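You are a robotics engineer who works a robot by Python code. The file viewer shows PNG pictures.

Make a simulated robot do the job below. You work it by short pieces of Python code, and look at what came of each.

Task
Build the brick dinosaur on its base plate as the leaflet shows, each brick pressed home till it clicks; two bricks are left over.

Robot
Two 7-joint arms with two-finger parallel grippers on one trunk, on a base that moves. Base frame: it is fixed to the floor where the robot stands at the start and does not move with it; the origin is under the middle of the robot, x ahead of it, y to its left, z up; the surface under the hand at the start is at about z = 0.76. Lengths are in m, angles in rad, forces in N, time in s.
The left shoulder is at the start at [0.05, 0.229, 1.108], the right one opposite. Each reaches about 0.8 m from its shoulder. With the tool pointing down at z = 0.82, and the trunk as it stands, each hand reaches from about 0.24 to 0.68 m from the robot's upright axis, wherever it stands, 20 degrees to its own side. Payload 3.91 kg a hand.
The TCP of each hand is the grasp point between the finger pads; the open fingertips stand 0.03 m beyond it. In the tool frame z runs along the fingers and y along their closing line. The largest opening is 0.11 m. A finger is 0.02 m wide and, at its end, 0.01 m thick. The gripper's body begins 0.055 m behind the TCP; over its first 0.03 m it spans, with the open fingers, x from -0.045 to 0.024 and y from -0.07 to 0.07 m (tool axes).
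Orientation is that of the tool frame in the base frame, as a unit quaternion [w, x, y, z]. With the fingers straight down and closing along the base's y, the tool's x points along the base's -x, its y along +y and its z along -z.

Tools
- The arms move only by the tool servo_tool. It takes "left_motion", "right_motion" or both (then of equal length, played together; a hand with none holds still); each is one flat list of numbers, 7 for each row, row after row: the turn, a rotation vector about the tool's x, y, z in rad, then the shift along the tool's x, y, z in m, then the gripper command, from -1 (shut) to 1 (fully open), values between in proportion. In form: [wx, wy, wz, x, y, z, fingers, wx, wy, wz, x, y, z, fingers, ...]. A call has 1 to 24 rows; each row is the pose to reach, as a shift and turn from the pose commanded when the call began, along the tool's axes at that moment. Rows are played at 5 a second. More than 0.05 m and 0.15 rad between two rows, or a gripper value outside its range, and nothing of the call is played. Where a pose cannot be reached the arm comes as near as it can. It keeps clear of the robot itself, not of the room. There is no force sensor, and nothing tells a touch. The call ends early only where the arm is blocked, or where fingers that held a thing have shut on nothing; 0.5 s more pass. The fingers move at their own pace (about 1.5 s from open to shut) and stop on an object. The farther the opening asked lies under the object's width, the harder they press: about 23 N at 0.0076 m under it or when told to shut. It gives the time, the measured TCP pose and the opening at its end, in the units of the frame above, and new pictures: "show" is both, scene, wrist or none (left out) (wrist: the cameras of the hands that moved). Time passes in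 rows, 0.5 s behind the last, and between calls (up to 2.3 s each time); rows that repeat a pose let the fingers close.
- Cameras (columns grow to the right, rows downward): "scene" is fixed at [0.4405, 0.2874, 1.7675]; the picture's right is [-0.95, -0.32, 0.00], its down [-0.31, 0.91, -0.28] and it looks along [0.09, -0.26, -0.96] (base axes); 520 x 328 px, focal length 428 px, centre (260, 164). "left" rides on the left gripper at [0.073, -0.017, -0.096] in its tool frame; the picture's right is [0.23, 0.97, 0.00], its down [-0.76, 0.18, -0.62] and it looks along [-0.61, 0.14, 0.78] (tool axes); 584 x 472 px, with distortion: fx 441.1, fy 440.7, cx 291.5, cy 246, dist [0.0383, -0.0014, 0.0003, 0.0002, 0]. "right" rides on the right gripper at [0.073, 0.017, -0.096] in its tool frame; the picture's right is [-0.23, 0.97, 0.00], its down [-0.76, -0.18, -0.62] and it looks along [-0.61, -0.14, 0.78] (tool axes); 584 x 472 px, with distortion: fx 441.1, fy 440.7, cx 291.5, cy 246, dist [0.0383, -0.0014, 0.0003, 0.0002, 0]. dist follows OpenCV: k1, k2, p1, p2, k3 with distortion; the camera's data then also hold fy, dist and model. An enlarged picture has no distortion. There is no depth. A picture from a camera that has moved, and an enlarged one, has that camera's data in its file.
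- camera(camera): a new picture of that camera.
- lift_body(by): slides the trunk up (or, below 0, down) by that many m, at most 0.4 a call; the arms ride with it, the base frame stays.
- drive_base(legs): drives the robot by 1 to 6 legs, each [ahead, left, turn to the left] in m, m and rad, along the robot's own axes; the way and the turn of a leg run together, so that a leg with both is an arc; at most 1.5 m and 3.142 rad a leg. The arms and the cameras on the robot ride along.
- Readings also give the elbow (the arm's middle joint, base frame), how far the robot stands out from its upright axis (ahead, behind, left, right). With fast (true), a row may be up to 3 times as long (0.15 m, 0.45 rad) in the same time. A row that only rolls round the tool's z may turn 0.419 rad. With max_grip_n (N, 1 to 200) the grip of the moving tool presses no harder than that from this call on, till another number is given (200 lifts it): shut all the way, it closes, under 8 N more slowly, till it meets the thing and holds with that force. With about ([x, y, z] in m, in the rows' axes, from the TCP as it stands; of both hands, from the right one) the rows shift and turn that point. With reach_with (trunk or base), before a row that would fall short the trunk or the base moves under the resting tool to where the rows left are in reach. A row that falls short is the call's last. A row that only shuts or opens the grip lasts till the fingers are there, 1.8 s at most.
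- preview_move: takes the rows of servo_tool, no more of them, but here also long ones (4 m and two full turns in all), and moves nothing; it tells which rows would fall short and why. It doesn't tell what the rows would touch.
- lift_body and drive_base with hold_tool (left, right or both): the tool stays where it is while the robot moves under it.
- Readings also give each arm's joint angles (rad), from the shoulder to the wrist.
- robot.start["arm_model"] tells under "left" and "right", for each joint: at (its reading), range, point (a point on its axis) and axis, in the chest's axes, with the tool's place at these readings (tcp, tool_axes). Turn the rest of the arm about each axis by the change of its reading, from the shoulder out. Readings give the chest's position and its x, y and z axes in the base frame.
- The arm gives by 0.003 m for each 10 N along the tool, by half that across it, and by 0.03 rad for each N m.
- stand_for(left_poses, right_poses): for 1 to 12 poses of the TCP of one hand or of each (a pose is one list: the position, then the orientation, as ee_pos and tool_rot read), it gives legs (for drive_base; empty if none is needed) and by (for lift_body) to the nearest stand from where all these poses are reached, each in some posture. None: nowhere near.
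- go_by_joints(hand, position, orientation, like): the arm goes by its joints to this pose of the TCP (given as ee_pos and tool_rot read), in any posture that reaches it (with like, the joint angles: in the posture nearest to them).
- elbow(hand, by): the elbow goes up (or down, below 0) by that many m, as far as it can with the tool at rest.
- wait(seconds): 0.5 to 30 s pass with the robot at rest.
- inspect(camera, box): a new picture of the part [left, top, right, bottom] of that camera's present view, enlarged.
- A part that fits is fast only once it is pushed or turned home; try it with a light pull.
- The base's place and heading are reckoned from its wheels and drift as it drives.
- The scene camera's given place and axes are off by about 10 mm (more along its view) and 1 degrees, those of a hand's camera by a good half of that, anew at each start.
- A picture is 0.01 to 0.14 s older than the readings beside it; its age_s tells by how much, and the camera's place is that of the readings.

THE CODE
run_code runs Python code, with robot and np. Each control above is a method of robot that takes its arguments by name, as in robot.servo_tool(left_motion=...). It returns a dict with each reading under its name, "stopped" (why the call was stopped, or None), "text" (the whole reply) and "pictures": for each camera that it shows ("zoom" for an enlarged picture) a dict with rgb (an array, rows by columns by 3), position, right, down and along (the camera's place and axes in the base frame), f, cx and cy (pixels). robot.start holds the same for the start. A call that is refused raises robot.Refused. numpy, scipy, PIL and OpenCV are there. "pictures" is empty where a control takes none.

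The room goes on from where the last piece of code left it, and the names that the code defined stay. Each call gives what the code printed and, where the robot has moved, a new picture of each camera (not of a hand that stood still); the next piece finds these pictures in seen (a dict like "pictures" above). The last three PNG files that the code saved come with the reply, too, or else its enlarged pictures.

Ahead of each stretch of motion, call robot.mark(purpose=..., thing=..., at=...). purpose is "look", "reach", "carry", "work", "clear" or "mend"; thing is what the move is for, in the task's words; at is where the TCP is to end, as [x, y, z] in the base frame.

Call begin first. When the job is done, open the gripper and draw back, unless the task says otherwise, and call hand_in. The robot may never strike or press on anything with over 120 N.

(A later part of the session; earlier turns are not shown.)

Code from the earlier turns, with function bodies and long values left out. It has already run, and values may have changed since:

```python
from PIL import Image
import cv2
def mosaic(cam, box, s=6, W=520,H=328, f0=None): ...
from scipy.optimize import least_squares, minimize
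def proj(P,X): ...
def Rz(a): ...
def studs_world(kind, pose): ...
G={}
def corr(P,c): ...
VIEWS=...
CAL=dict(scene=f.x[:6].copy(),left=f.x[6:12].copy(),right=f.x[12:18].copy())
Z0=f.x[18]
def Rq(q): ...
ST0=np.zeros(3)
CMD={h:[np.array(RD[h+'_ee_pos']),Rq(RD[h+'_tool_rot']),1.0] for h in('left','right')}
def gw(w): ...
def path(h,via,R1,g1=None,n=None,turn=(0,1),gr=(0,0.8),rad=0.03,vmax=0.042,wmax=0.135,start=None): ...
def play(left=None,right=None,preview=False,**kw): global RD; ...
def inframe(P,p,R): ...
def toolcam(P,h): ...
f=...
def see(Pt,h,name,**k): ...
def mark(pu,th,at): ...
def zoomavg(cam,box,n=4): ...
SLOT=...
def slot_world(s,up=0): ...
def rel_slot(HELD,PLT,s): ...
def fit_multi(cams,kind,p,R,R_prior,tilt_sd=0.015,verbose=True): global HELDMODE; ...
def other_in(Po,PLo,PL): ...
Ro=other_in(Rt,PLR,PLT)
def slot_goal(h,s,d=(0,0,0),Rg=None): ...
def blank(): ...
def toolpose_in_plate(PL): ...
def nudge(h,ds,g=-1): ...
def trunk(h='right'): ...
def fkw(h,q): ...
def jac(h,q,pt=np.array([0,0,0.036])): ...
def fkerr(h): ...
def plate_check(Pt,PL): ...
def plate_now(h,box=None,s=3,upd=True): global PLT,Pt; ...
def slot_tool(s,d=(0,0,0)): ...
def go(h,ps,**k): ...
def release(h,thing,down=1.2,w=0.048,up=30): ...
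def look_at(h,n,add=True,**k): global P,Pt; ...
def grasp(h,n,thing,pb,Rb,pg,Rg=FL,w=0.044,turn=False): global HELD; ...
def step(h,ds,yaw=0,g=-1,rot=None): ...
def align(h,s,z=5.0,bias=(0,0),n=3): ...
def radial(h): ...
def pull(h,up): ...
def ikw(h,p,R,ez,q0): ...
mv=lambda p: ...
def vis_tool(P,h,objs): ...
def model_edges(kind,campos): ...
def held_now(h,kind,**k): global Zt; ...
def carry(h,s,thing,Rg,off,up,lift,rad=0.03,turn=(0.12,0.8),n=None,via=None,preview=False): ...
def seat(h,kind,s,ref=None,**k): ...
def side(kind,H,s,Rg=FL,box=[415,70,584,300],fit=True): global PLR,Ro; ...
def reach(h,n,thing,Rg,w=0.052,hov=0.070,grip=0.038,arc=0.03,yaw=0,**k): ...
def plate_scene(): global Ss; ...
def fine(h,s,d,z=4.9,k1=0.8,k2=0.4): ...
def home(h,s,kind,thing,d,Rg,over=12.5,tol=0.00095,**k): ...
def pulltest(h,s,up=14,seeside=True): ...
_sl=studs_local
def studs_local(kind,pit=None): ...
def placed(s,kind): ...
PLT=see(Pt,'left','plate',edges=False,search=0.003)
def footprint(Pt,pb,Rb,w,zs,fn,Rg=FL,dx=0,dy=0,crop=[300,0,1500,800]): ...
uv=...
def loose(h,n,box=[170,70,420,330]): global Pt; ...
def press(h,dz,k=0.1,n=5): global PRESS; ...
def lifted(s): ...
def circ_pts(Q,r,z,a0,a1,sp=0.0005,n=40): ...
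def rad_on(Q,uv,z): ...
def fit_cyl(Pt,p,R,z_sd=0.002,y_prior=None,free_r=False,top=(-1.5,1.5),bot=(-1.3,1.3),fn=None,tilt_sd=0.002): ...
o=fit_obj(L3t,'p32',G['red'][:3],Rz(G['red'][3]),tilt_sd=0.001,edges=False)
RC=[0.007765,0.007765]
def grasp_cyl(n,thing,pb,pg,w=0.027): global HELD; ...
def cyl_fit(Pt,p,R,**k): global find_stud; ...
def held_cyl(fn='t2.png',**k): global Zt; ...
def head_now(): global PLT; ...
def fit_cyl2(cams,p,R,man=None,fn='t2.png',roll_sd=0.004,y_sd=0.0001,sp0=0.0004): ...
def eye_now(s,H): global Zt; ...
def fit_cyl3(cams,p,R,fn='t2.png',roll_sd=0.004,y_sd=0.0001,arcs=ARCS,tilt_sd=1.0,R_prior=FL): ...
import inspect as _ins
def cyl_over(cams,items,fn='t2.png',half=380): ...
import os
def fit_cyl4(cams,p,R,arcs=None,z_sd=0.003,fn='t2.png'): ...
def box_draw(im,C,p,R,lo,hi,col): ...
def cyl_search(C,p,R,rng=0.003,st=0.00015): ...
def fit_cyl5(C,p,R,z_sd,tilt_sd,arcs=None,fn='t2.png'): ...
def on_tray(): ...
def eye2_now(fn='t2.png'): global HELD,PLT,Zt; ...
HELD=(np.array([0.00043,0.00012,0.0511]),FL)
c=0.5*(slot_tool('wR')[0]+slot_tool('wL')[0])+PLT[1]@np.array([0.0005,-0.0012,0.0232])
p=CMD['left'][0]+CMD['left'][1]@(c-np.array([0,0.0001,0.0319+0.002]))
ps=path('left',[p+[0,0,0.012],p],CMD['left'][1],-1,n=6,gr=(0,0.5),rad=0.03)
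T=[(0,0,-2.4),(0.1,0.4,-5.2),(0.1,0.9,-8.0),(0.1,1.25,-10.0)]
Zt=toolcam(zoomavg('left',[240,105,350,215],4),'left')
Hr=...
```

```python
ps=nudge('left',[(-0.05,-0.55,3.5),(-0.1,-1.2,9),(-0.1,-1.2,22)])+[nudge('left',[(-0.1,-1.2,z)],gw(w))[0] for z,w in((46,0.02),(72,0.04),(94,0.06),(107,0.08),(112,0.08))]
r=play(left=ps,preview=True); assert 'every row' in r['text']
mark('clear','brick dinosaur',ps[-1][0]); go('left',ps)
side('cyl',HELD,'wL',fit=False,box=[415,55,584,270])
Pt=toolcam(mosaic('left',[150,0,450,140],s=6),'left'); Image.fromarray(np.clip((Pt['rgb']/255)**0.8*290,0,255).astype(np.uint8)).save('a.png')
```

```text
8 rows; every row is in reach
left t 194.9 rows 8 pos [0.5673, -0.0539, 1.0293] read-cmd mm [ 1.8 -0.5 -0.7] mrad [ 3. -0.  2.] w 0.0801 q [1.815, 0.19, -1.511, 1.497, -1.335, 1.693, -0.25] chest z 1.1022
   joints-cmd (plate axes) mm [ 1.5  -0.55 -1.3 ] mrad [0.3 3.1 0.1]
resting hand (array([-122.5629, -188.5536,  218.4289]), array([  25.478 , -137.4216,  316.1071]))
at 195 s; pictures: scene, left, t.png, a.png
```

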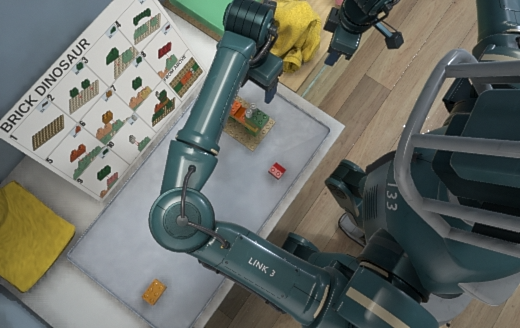

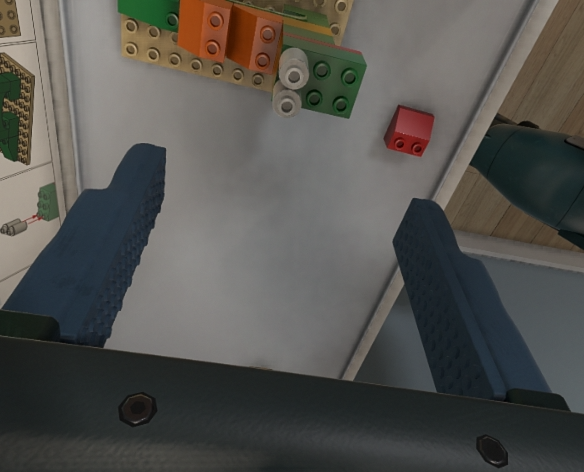

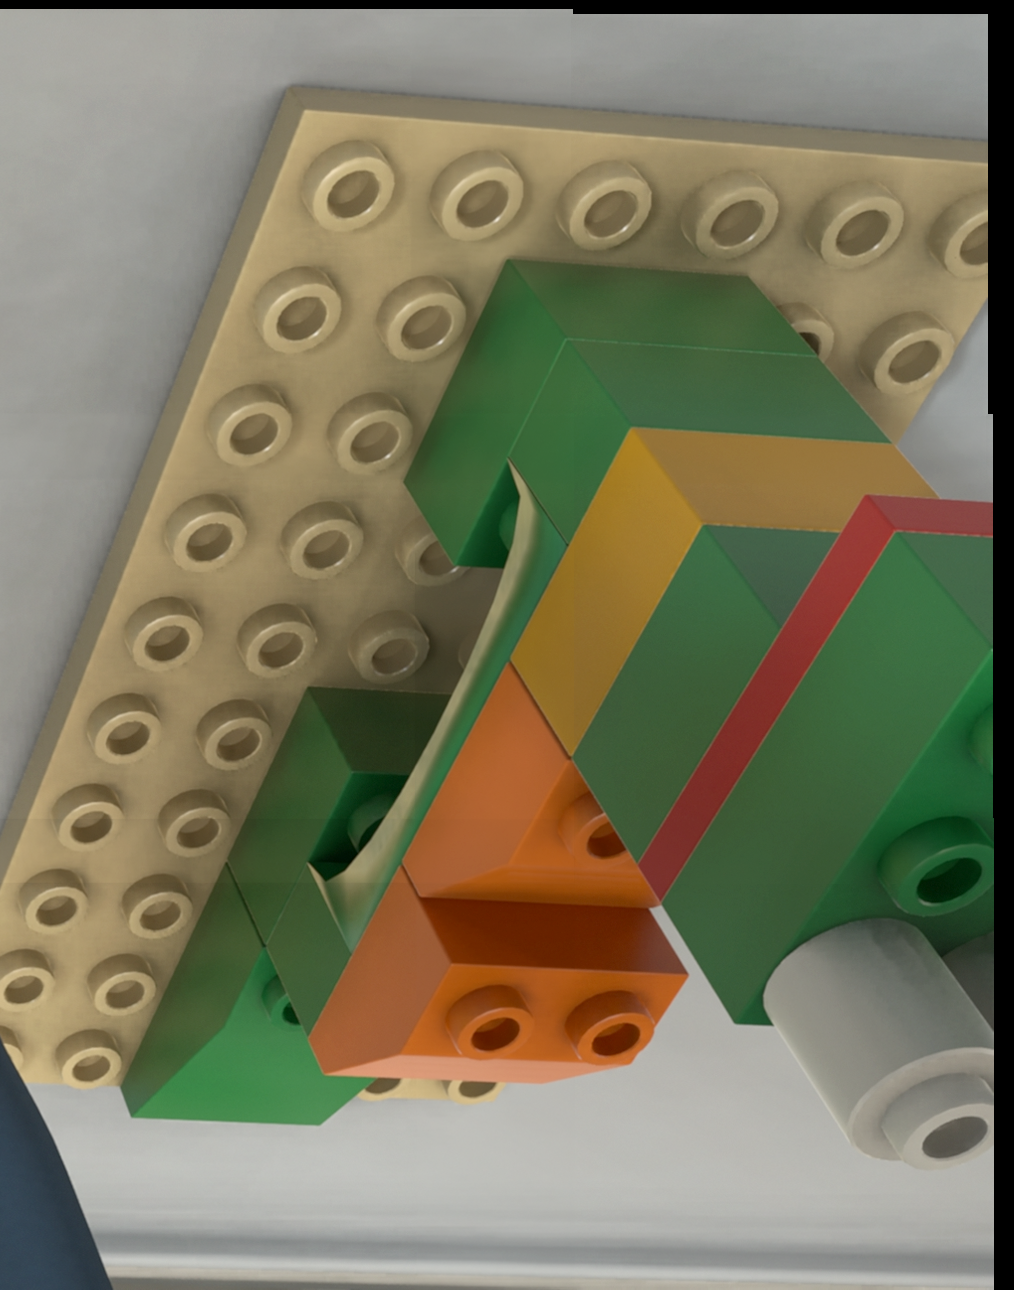

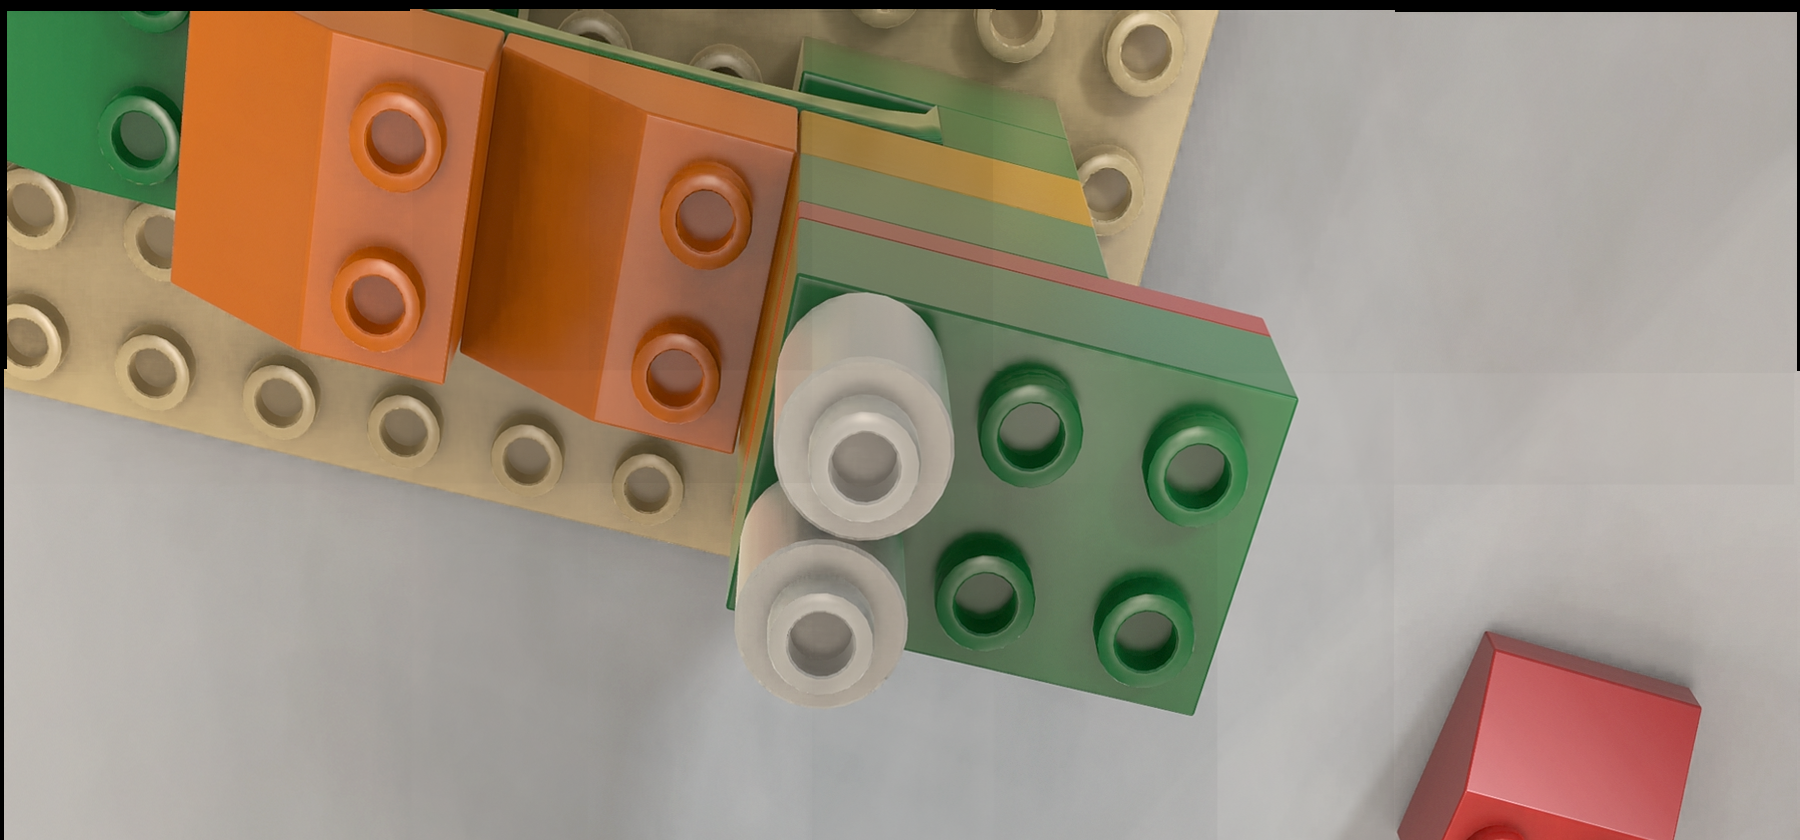

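```python
L=mosaic('scene',[0,0,225,215],s=6); im=np.clip((L['rgb']/255)**0.8*280,0,255).astype(np.uint8)
src=np.float32([[-5,152],[146,-10],[207,74],[96,203]])*6; dst=np.float32([[0,0],[1700,0],[1700,1150],[0,1150]])
Image.fromarray(cv2.warpPerspective(im,cv2.getPerspectiveTransform(src,dst),(1700,1150),flags=cv2.INTER_CUBIC)).save('a.png')
print(SLOT)
Rr=mosaic('right',[415,55,584,270],s=6); Rt=toolcam(Rr,'right'); PLR=see(Rt,'right','plate',edges=False,search=0.005,verbose=False)
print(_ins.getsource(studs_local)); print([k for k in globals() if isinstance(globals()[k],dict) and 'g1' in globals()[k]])
Image.fromarray(cv2.resize(np.hstack([robot.start['pictures']['scene']['rgb'],robot.camera(camera='scene')['pictures']['scene']['rgb']]),None,fx=1.8,fy=1.8,interpolation=cv2.INTER_CUBIC)).save('t.png')
S_0=corr(VIEWS[0]['P'],CAL['scene']+VIEWS[0]['n']); o=[a for a in VIEWS[0]['obs'] if a[0]=='plate']
idx=[a[1] for a in o]; uv=np.array([a[2] for a in o]); plate_scene()
f=least_squares(lambda x:(proj(S_0,studs_world('base',[x[0],x[1],Z0,x[2]])[idx])-uv).ravel(),G['plate'][[0,1,3]],x_scale=1e-3); print('start',f.x[:2],np.degrees(f.x[2]),'now',G['plate'][:2],'shift',np.linalg.norm(f.x[:2]-G['plate'][:2]))
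```

```text
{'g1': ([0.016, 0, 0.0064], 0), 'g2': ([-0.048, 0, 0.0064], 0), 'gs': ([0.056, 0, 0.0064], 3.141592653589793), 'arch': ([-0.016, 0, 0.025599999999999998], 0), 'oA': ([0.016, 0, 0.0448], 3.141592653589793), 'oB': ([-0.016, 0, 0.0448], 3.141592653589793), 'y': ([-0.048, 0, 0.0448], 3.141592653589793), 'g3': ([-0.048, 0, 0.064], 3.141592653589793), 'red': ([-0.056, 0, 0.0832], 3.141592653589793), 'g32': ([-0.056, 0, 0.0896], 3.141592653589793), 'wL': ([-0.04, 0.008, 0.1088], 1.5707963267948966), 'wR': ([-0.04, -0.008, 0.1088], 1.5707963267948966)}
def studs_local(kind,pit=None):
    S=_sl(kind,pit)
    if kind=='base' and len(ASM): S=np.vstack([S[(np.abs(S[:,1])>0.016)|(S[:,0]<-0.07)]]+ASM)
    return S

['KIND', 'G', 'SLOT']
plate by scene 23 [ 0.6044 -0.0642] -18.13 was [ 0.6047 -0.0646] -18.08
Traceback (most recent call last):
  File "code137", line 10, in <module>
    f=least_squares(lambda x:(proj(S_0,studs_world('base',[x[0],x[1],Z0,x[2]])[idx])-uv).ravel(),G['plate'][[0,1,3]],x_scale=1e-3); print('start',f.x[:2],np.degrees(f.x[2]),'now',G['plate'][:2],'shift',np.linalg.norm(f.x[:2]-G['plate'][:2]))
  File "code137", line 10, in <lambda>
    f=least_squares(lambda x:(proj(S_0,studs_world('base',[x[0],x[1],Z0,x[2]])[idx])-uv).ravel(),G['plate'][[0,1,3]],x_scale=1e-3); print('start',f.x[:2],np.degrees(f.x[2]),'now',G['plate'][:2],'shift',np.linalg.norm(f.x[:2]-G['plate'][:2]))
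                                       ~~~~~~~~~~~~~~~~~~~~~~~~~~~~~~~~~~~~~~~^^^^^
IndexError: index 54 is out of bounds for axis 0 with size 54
at 195 s; pictures: a.png, t.png
```

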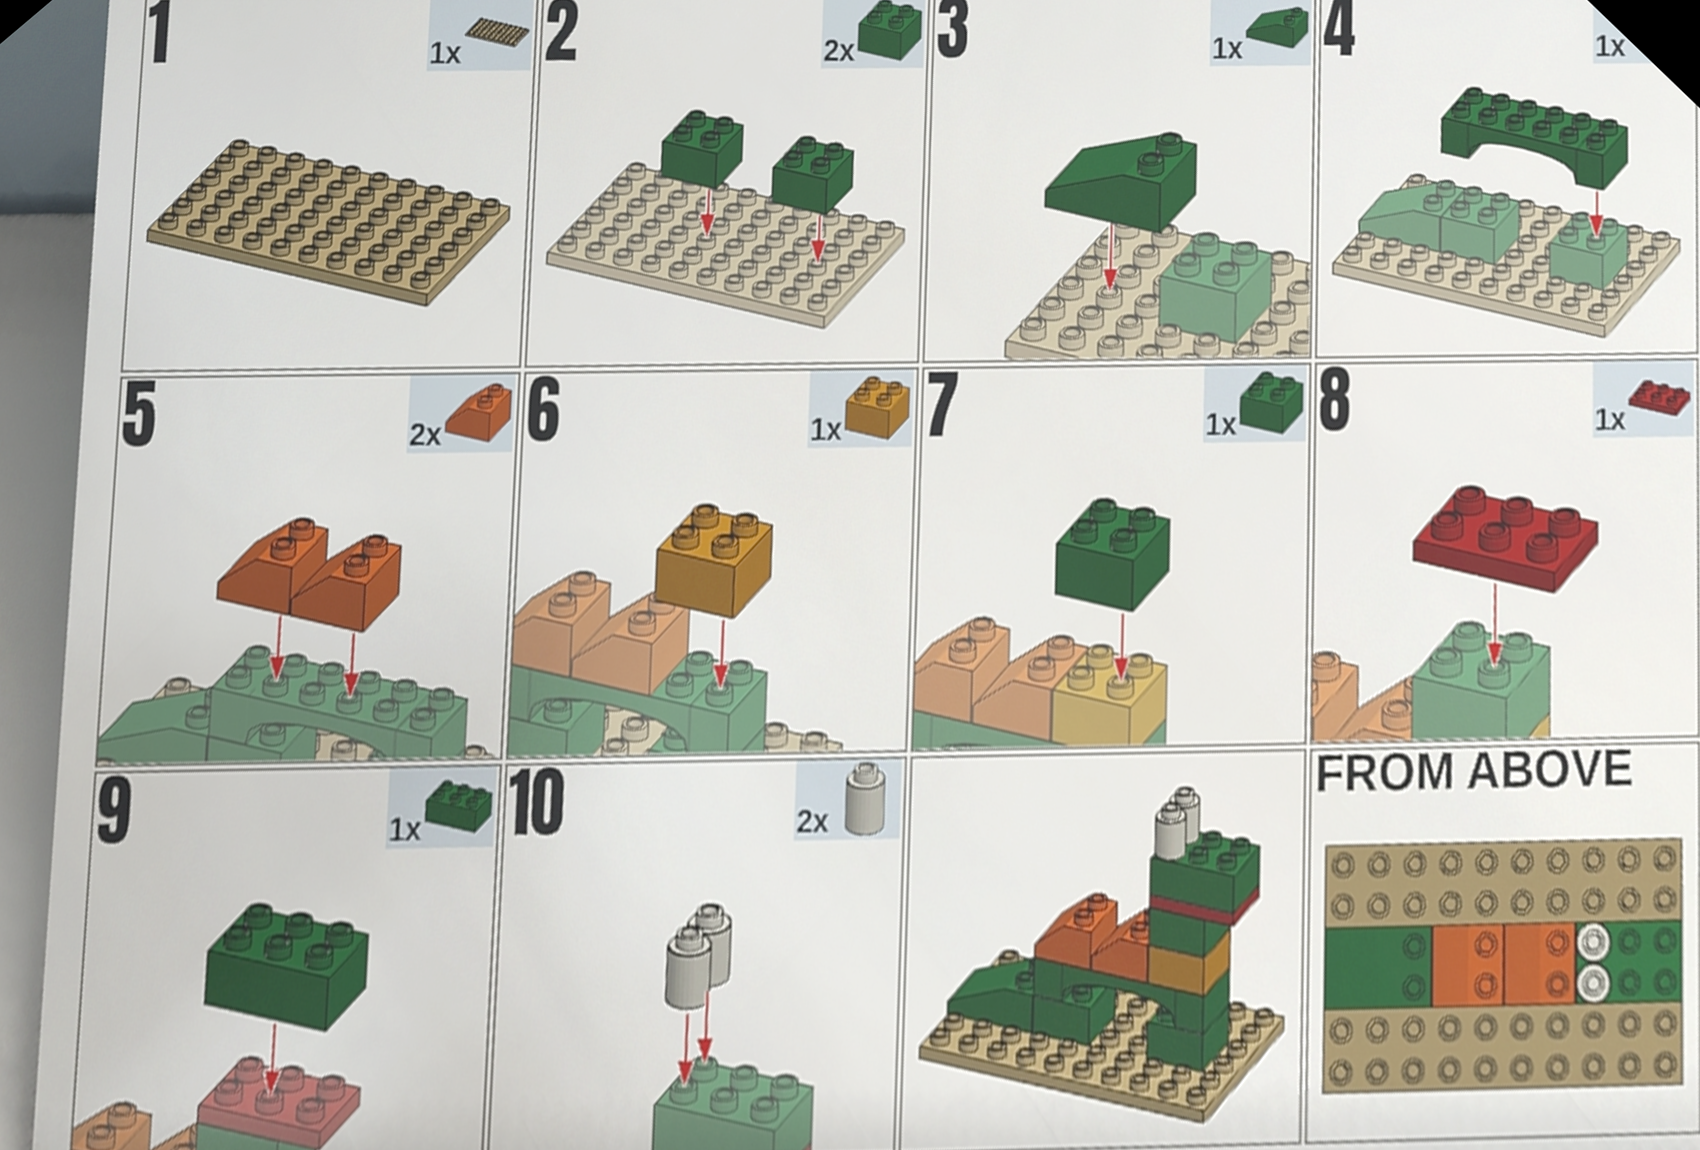

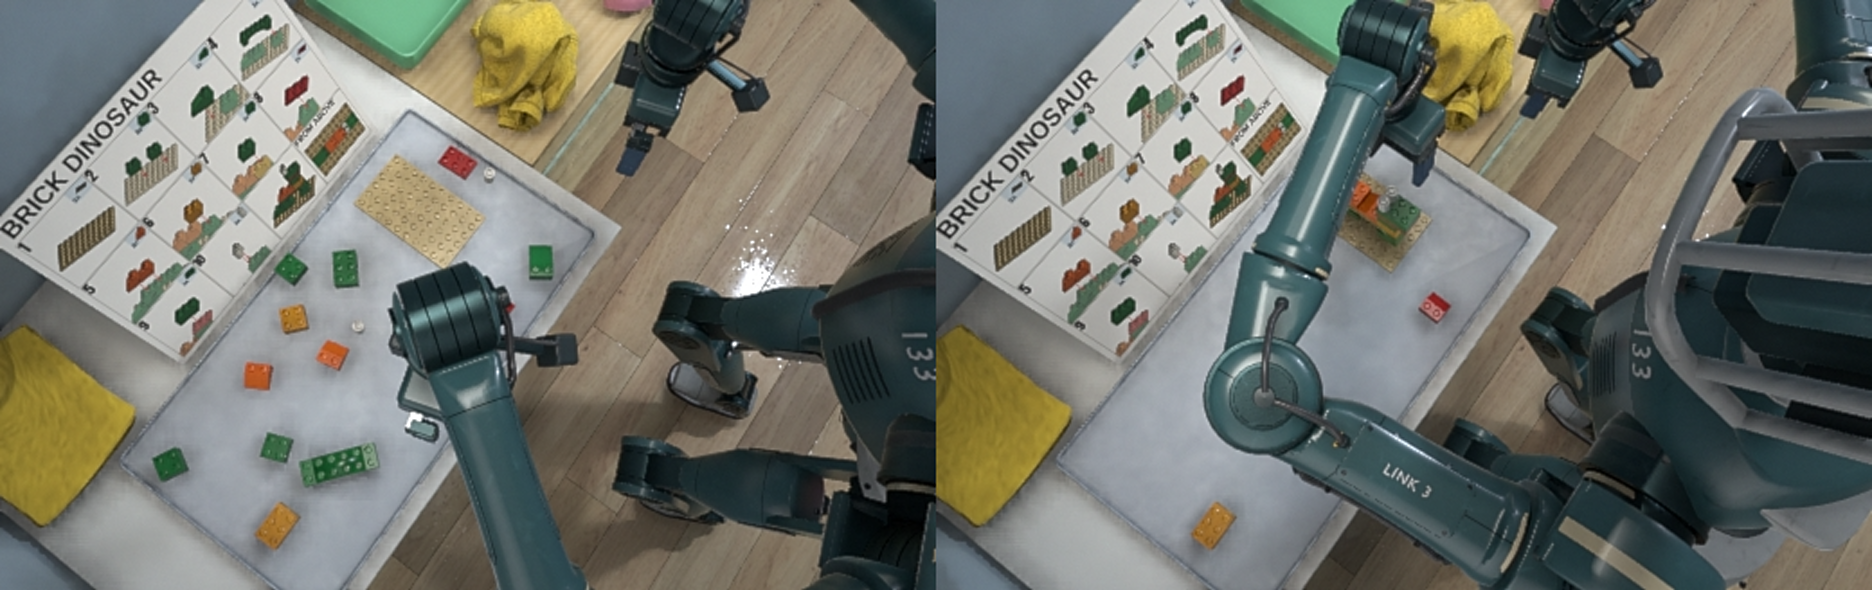

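```python
Sb0=_sl('base',None)
f=least_squares(lambda x:(proj(S_0,(np.array([x[0],x[1],Z0])+Sb0@Rz(x[2]).T)[idx])-uv).ravel(),G['plate'][[0,1,3]],x_scale=1e-3); print('start',f.x[:2],np.degrees(f.x[2]).round(1),'now',G['plate'][:2],np.degrees(G['plate'][3]).round(1),'shift',np.linalg.norm(f.x[:2]-G['plate'][:2]))
PLT=see(Pt,'left','plate',edges=False,search=0.005); Ro=other_in(Rt,PLR,PLT)
Hr=fit_cyl4([Pt,Ro],*slot_tool('wR'),arcs=[[(RC[0],.00025,0,1.3),(RC[0],.01895,np.pi,1.6),(.00297,.0232,0,np.pi)],[(RC[0],.00025,0,1.3),(RC[0],.01895,0,1.4),(.00297,.0232,0,np.pi)]],fn=None); rel_slot(Hr,PLT,'wR')
Hl=fit_cyl5(Pt,*slot_tool('wL'),0.0002,0.005,arcs=[(RC[0],.01895,np.pi,2.2),(.00297,.0232,0,np.pi)],fn=None); rel_slot(Hl,PLT,'wL')
# side face rectified, with the nominal seams
Q=inframe(Rt,*PLR); k=10; xs=np.arange(88,-88,-1/k); zs=np.arange(115,0,-1/k); X,Zz=np.meshgrid(xs,zs)
uv_=proj(Q,np.c_[X.ravel(),np.full(X.size,-15.85),Zz.ravel()]*1e-3).reshape(*X.shape,2).astype(np.float32)
im=cv2.remap(np.clip((Rt['rgb']/255)**0.7*300,0,255).astype(np.uint8),uv_[...,0],uv_[...,1],cv2.INTER_CUBIC)
for z in(6.4,25.6,44.8,64,83.2,89.6,108.8):
    for x in range(0,im.shape[1],80): cv2.line(im,(x,int(round((115-z)*k))),(x+14,int(round((115-z)*k))),(255,0,255),1)
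Image.fromarray(im).save('t.png')
```

```text
start [ 0.6188 -0.0636] -18.7 now [ 0.6044 -0.0642] -18.1 shift 0.014387909110720598
plate base studs 17 res px 0.43 1.3 edges [] p mm [ -1.3  -38.89 266.2 ] rot mrad [ 1.3 -1.5  1.3] sd [0.02 0.01 0.05 0.15 0.17 0.16] r 3.075
cyl p [  6.1    1.38 157.54] n [40, 40, 38, 40, 33, 30] res 0.48
>> brick - place (plate axes) mm [ 0.01  0.1  -0.07] mrad [-2.  -8.7  0. ]
cyl p [ -9.78   1.22 157.46] tilt [-2.8  1.7] n [35, 39] res 0.34
>> brick - place (plate axes) mm [ 0.03 -0.03  0.04] mrad [-1.7 -2.8  0. ]
at 195 s; pictures: t.png
```

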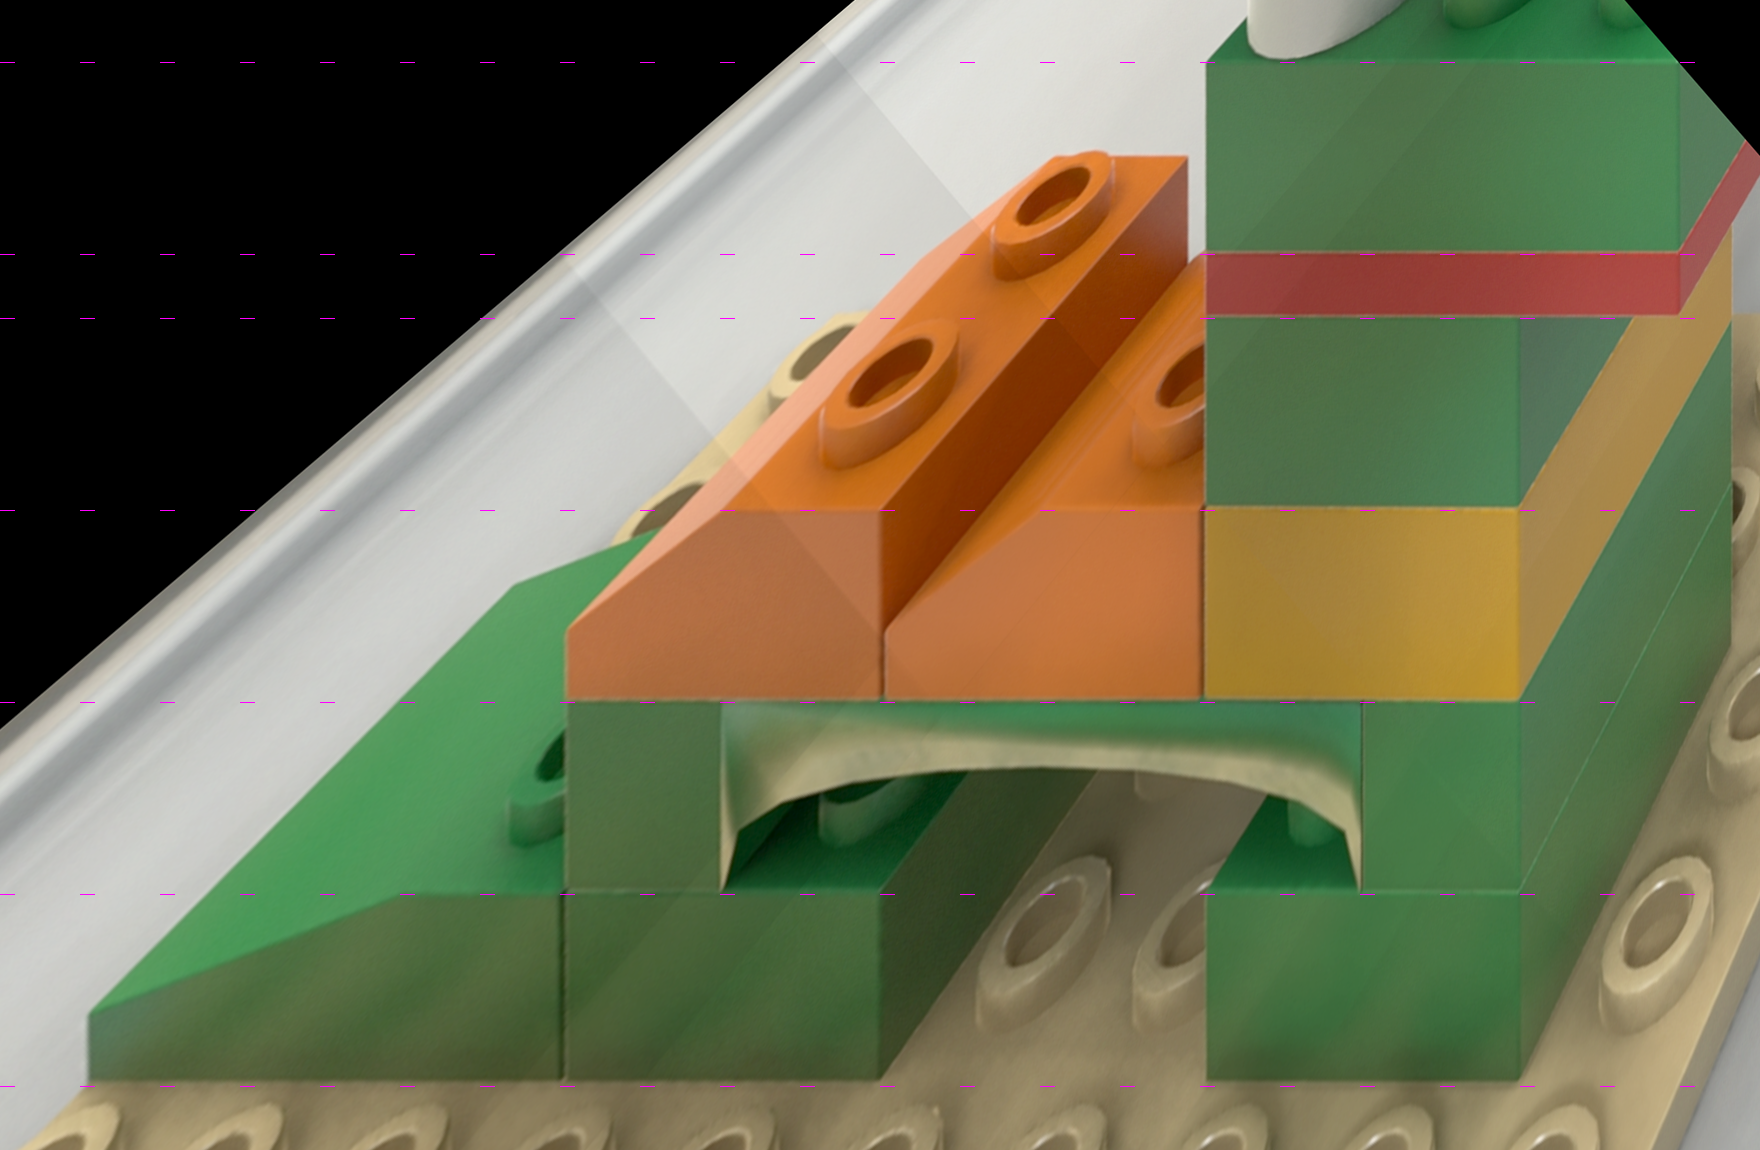

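Request:
hand_in()

```text
Handed in.
```

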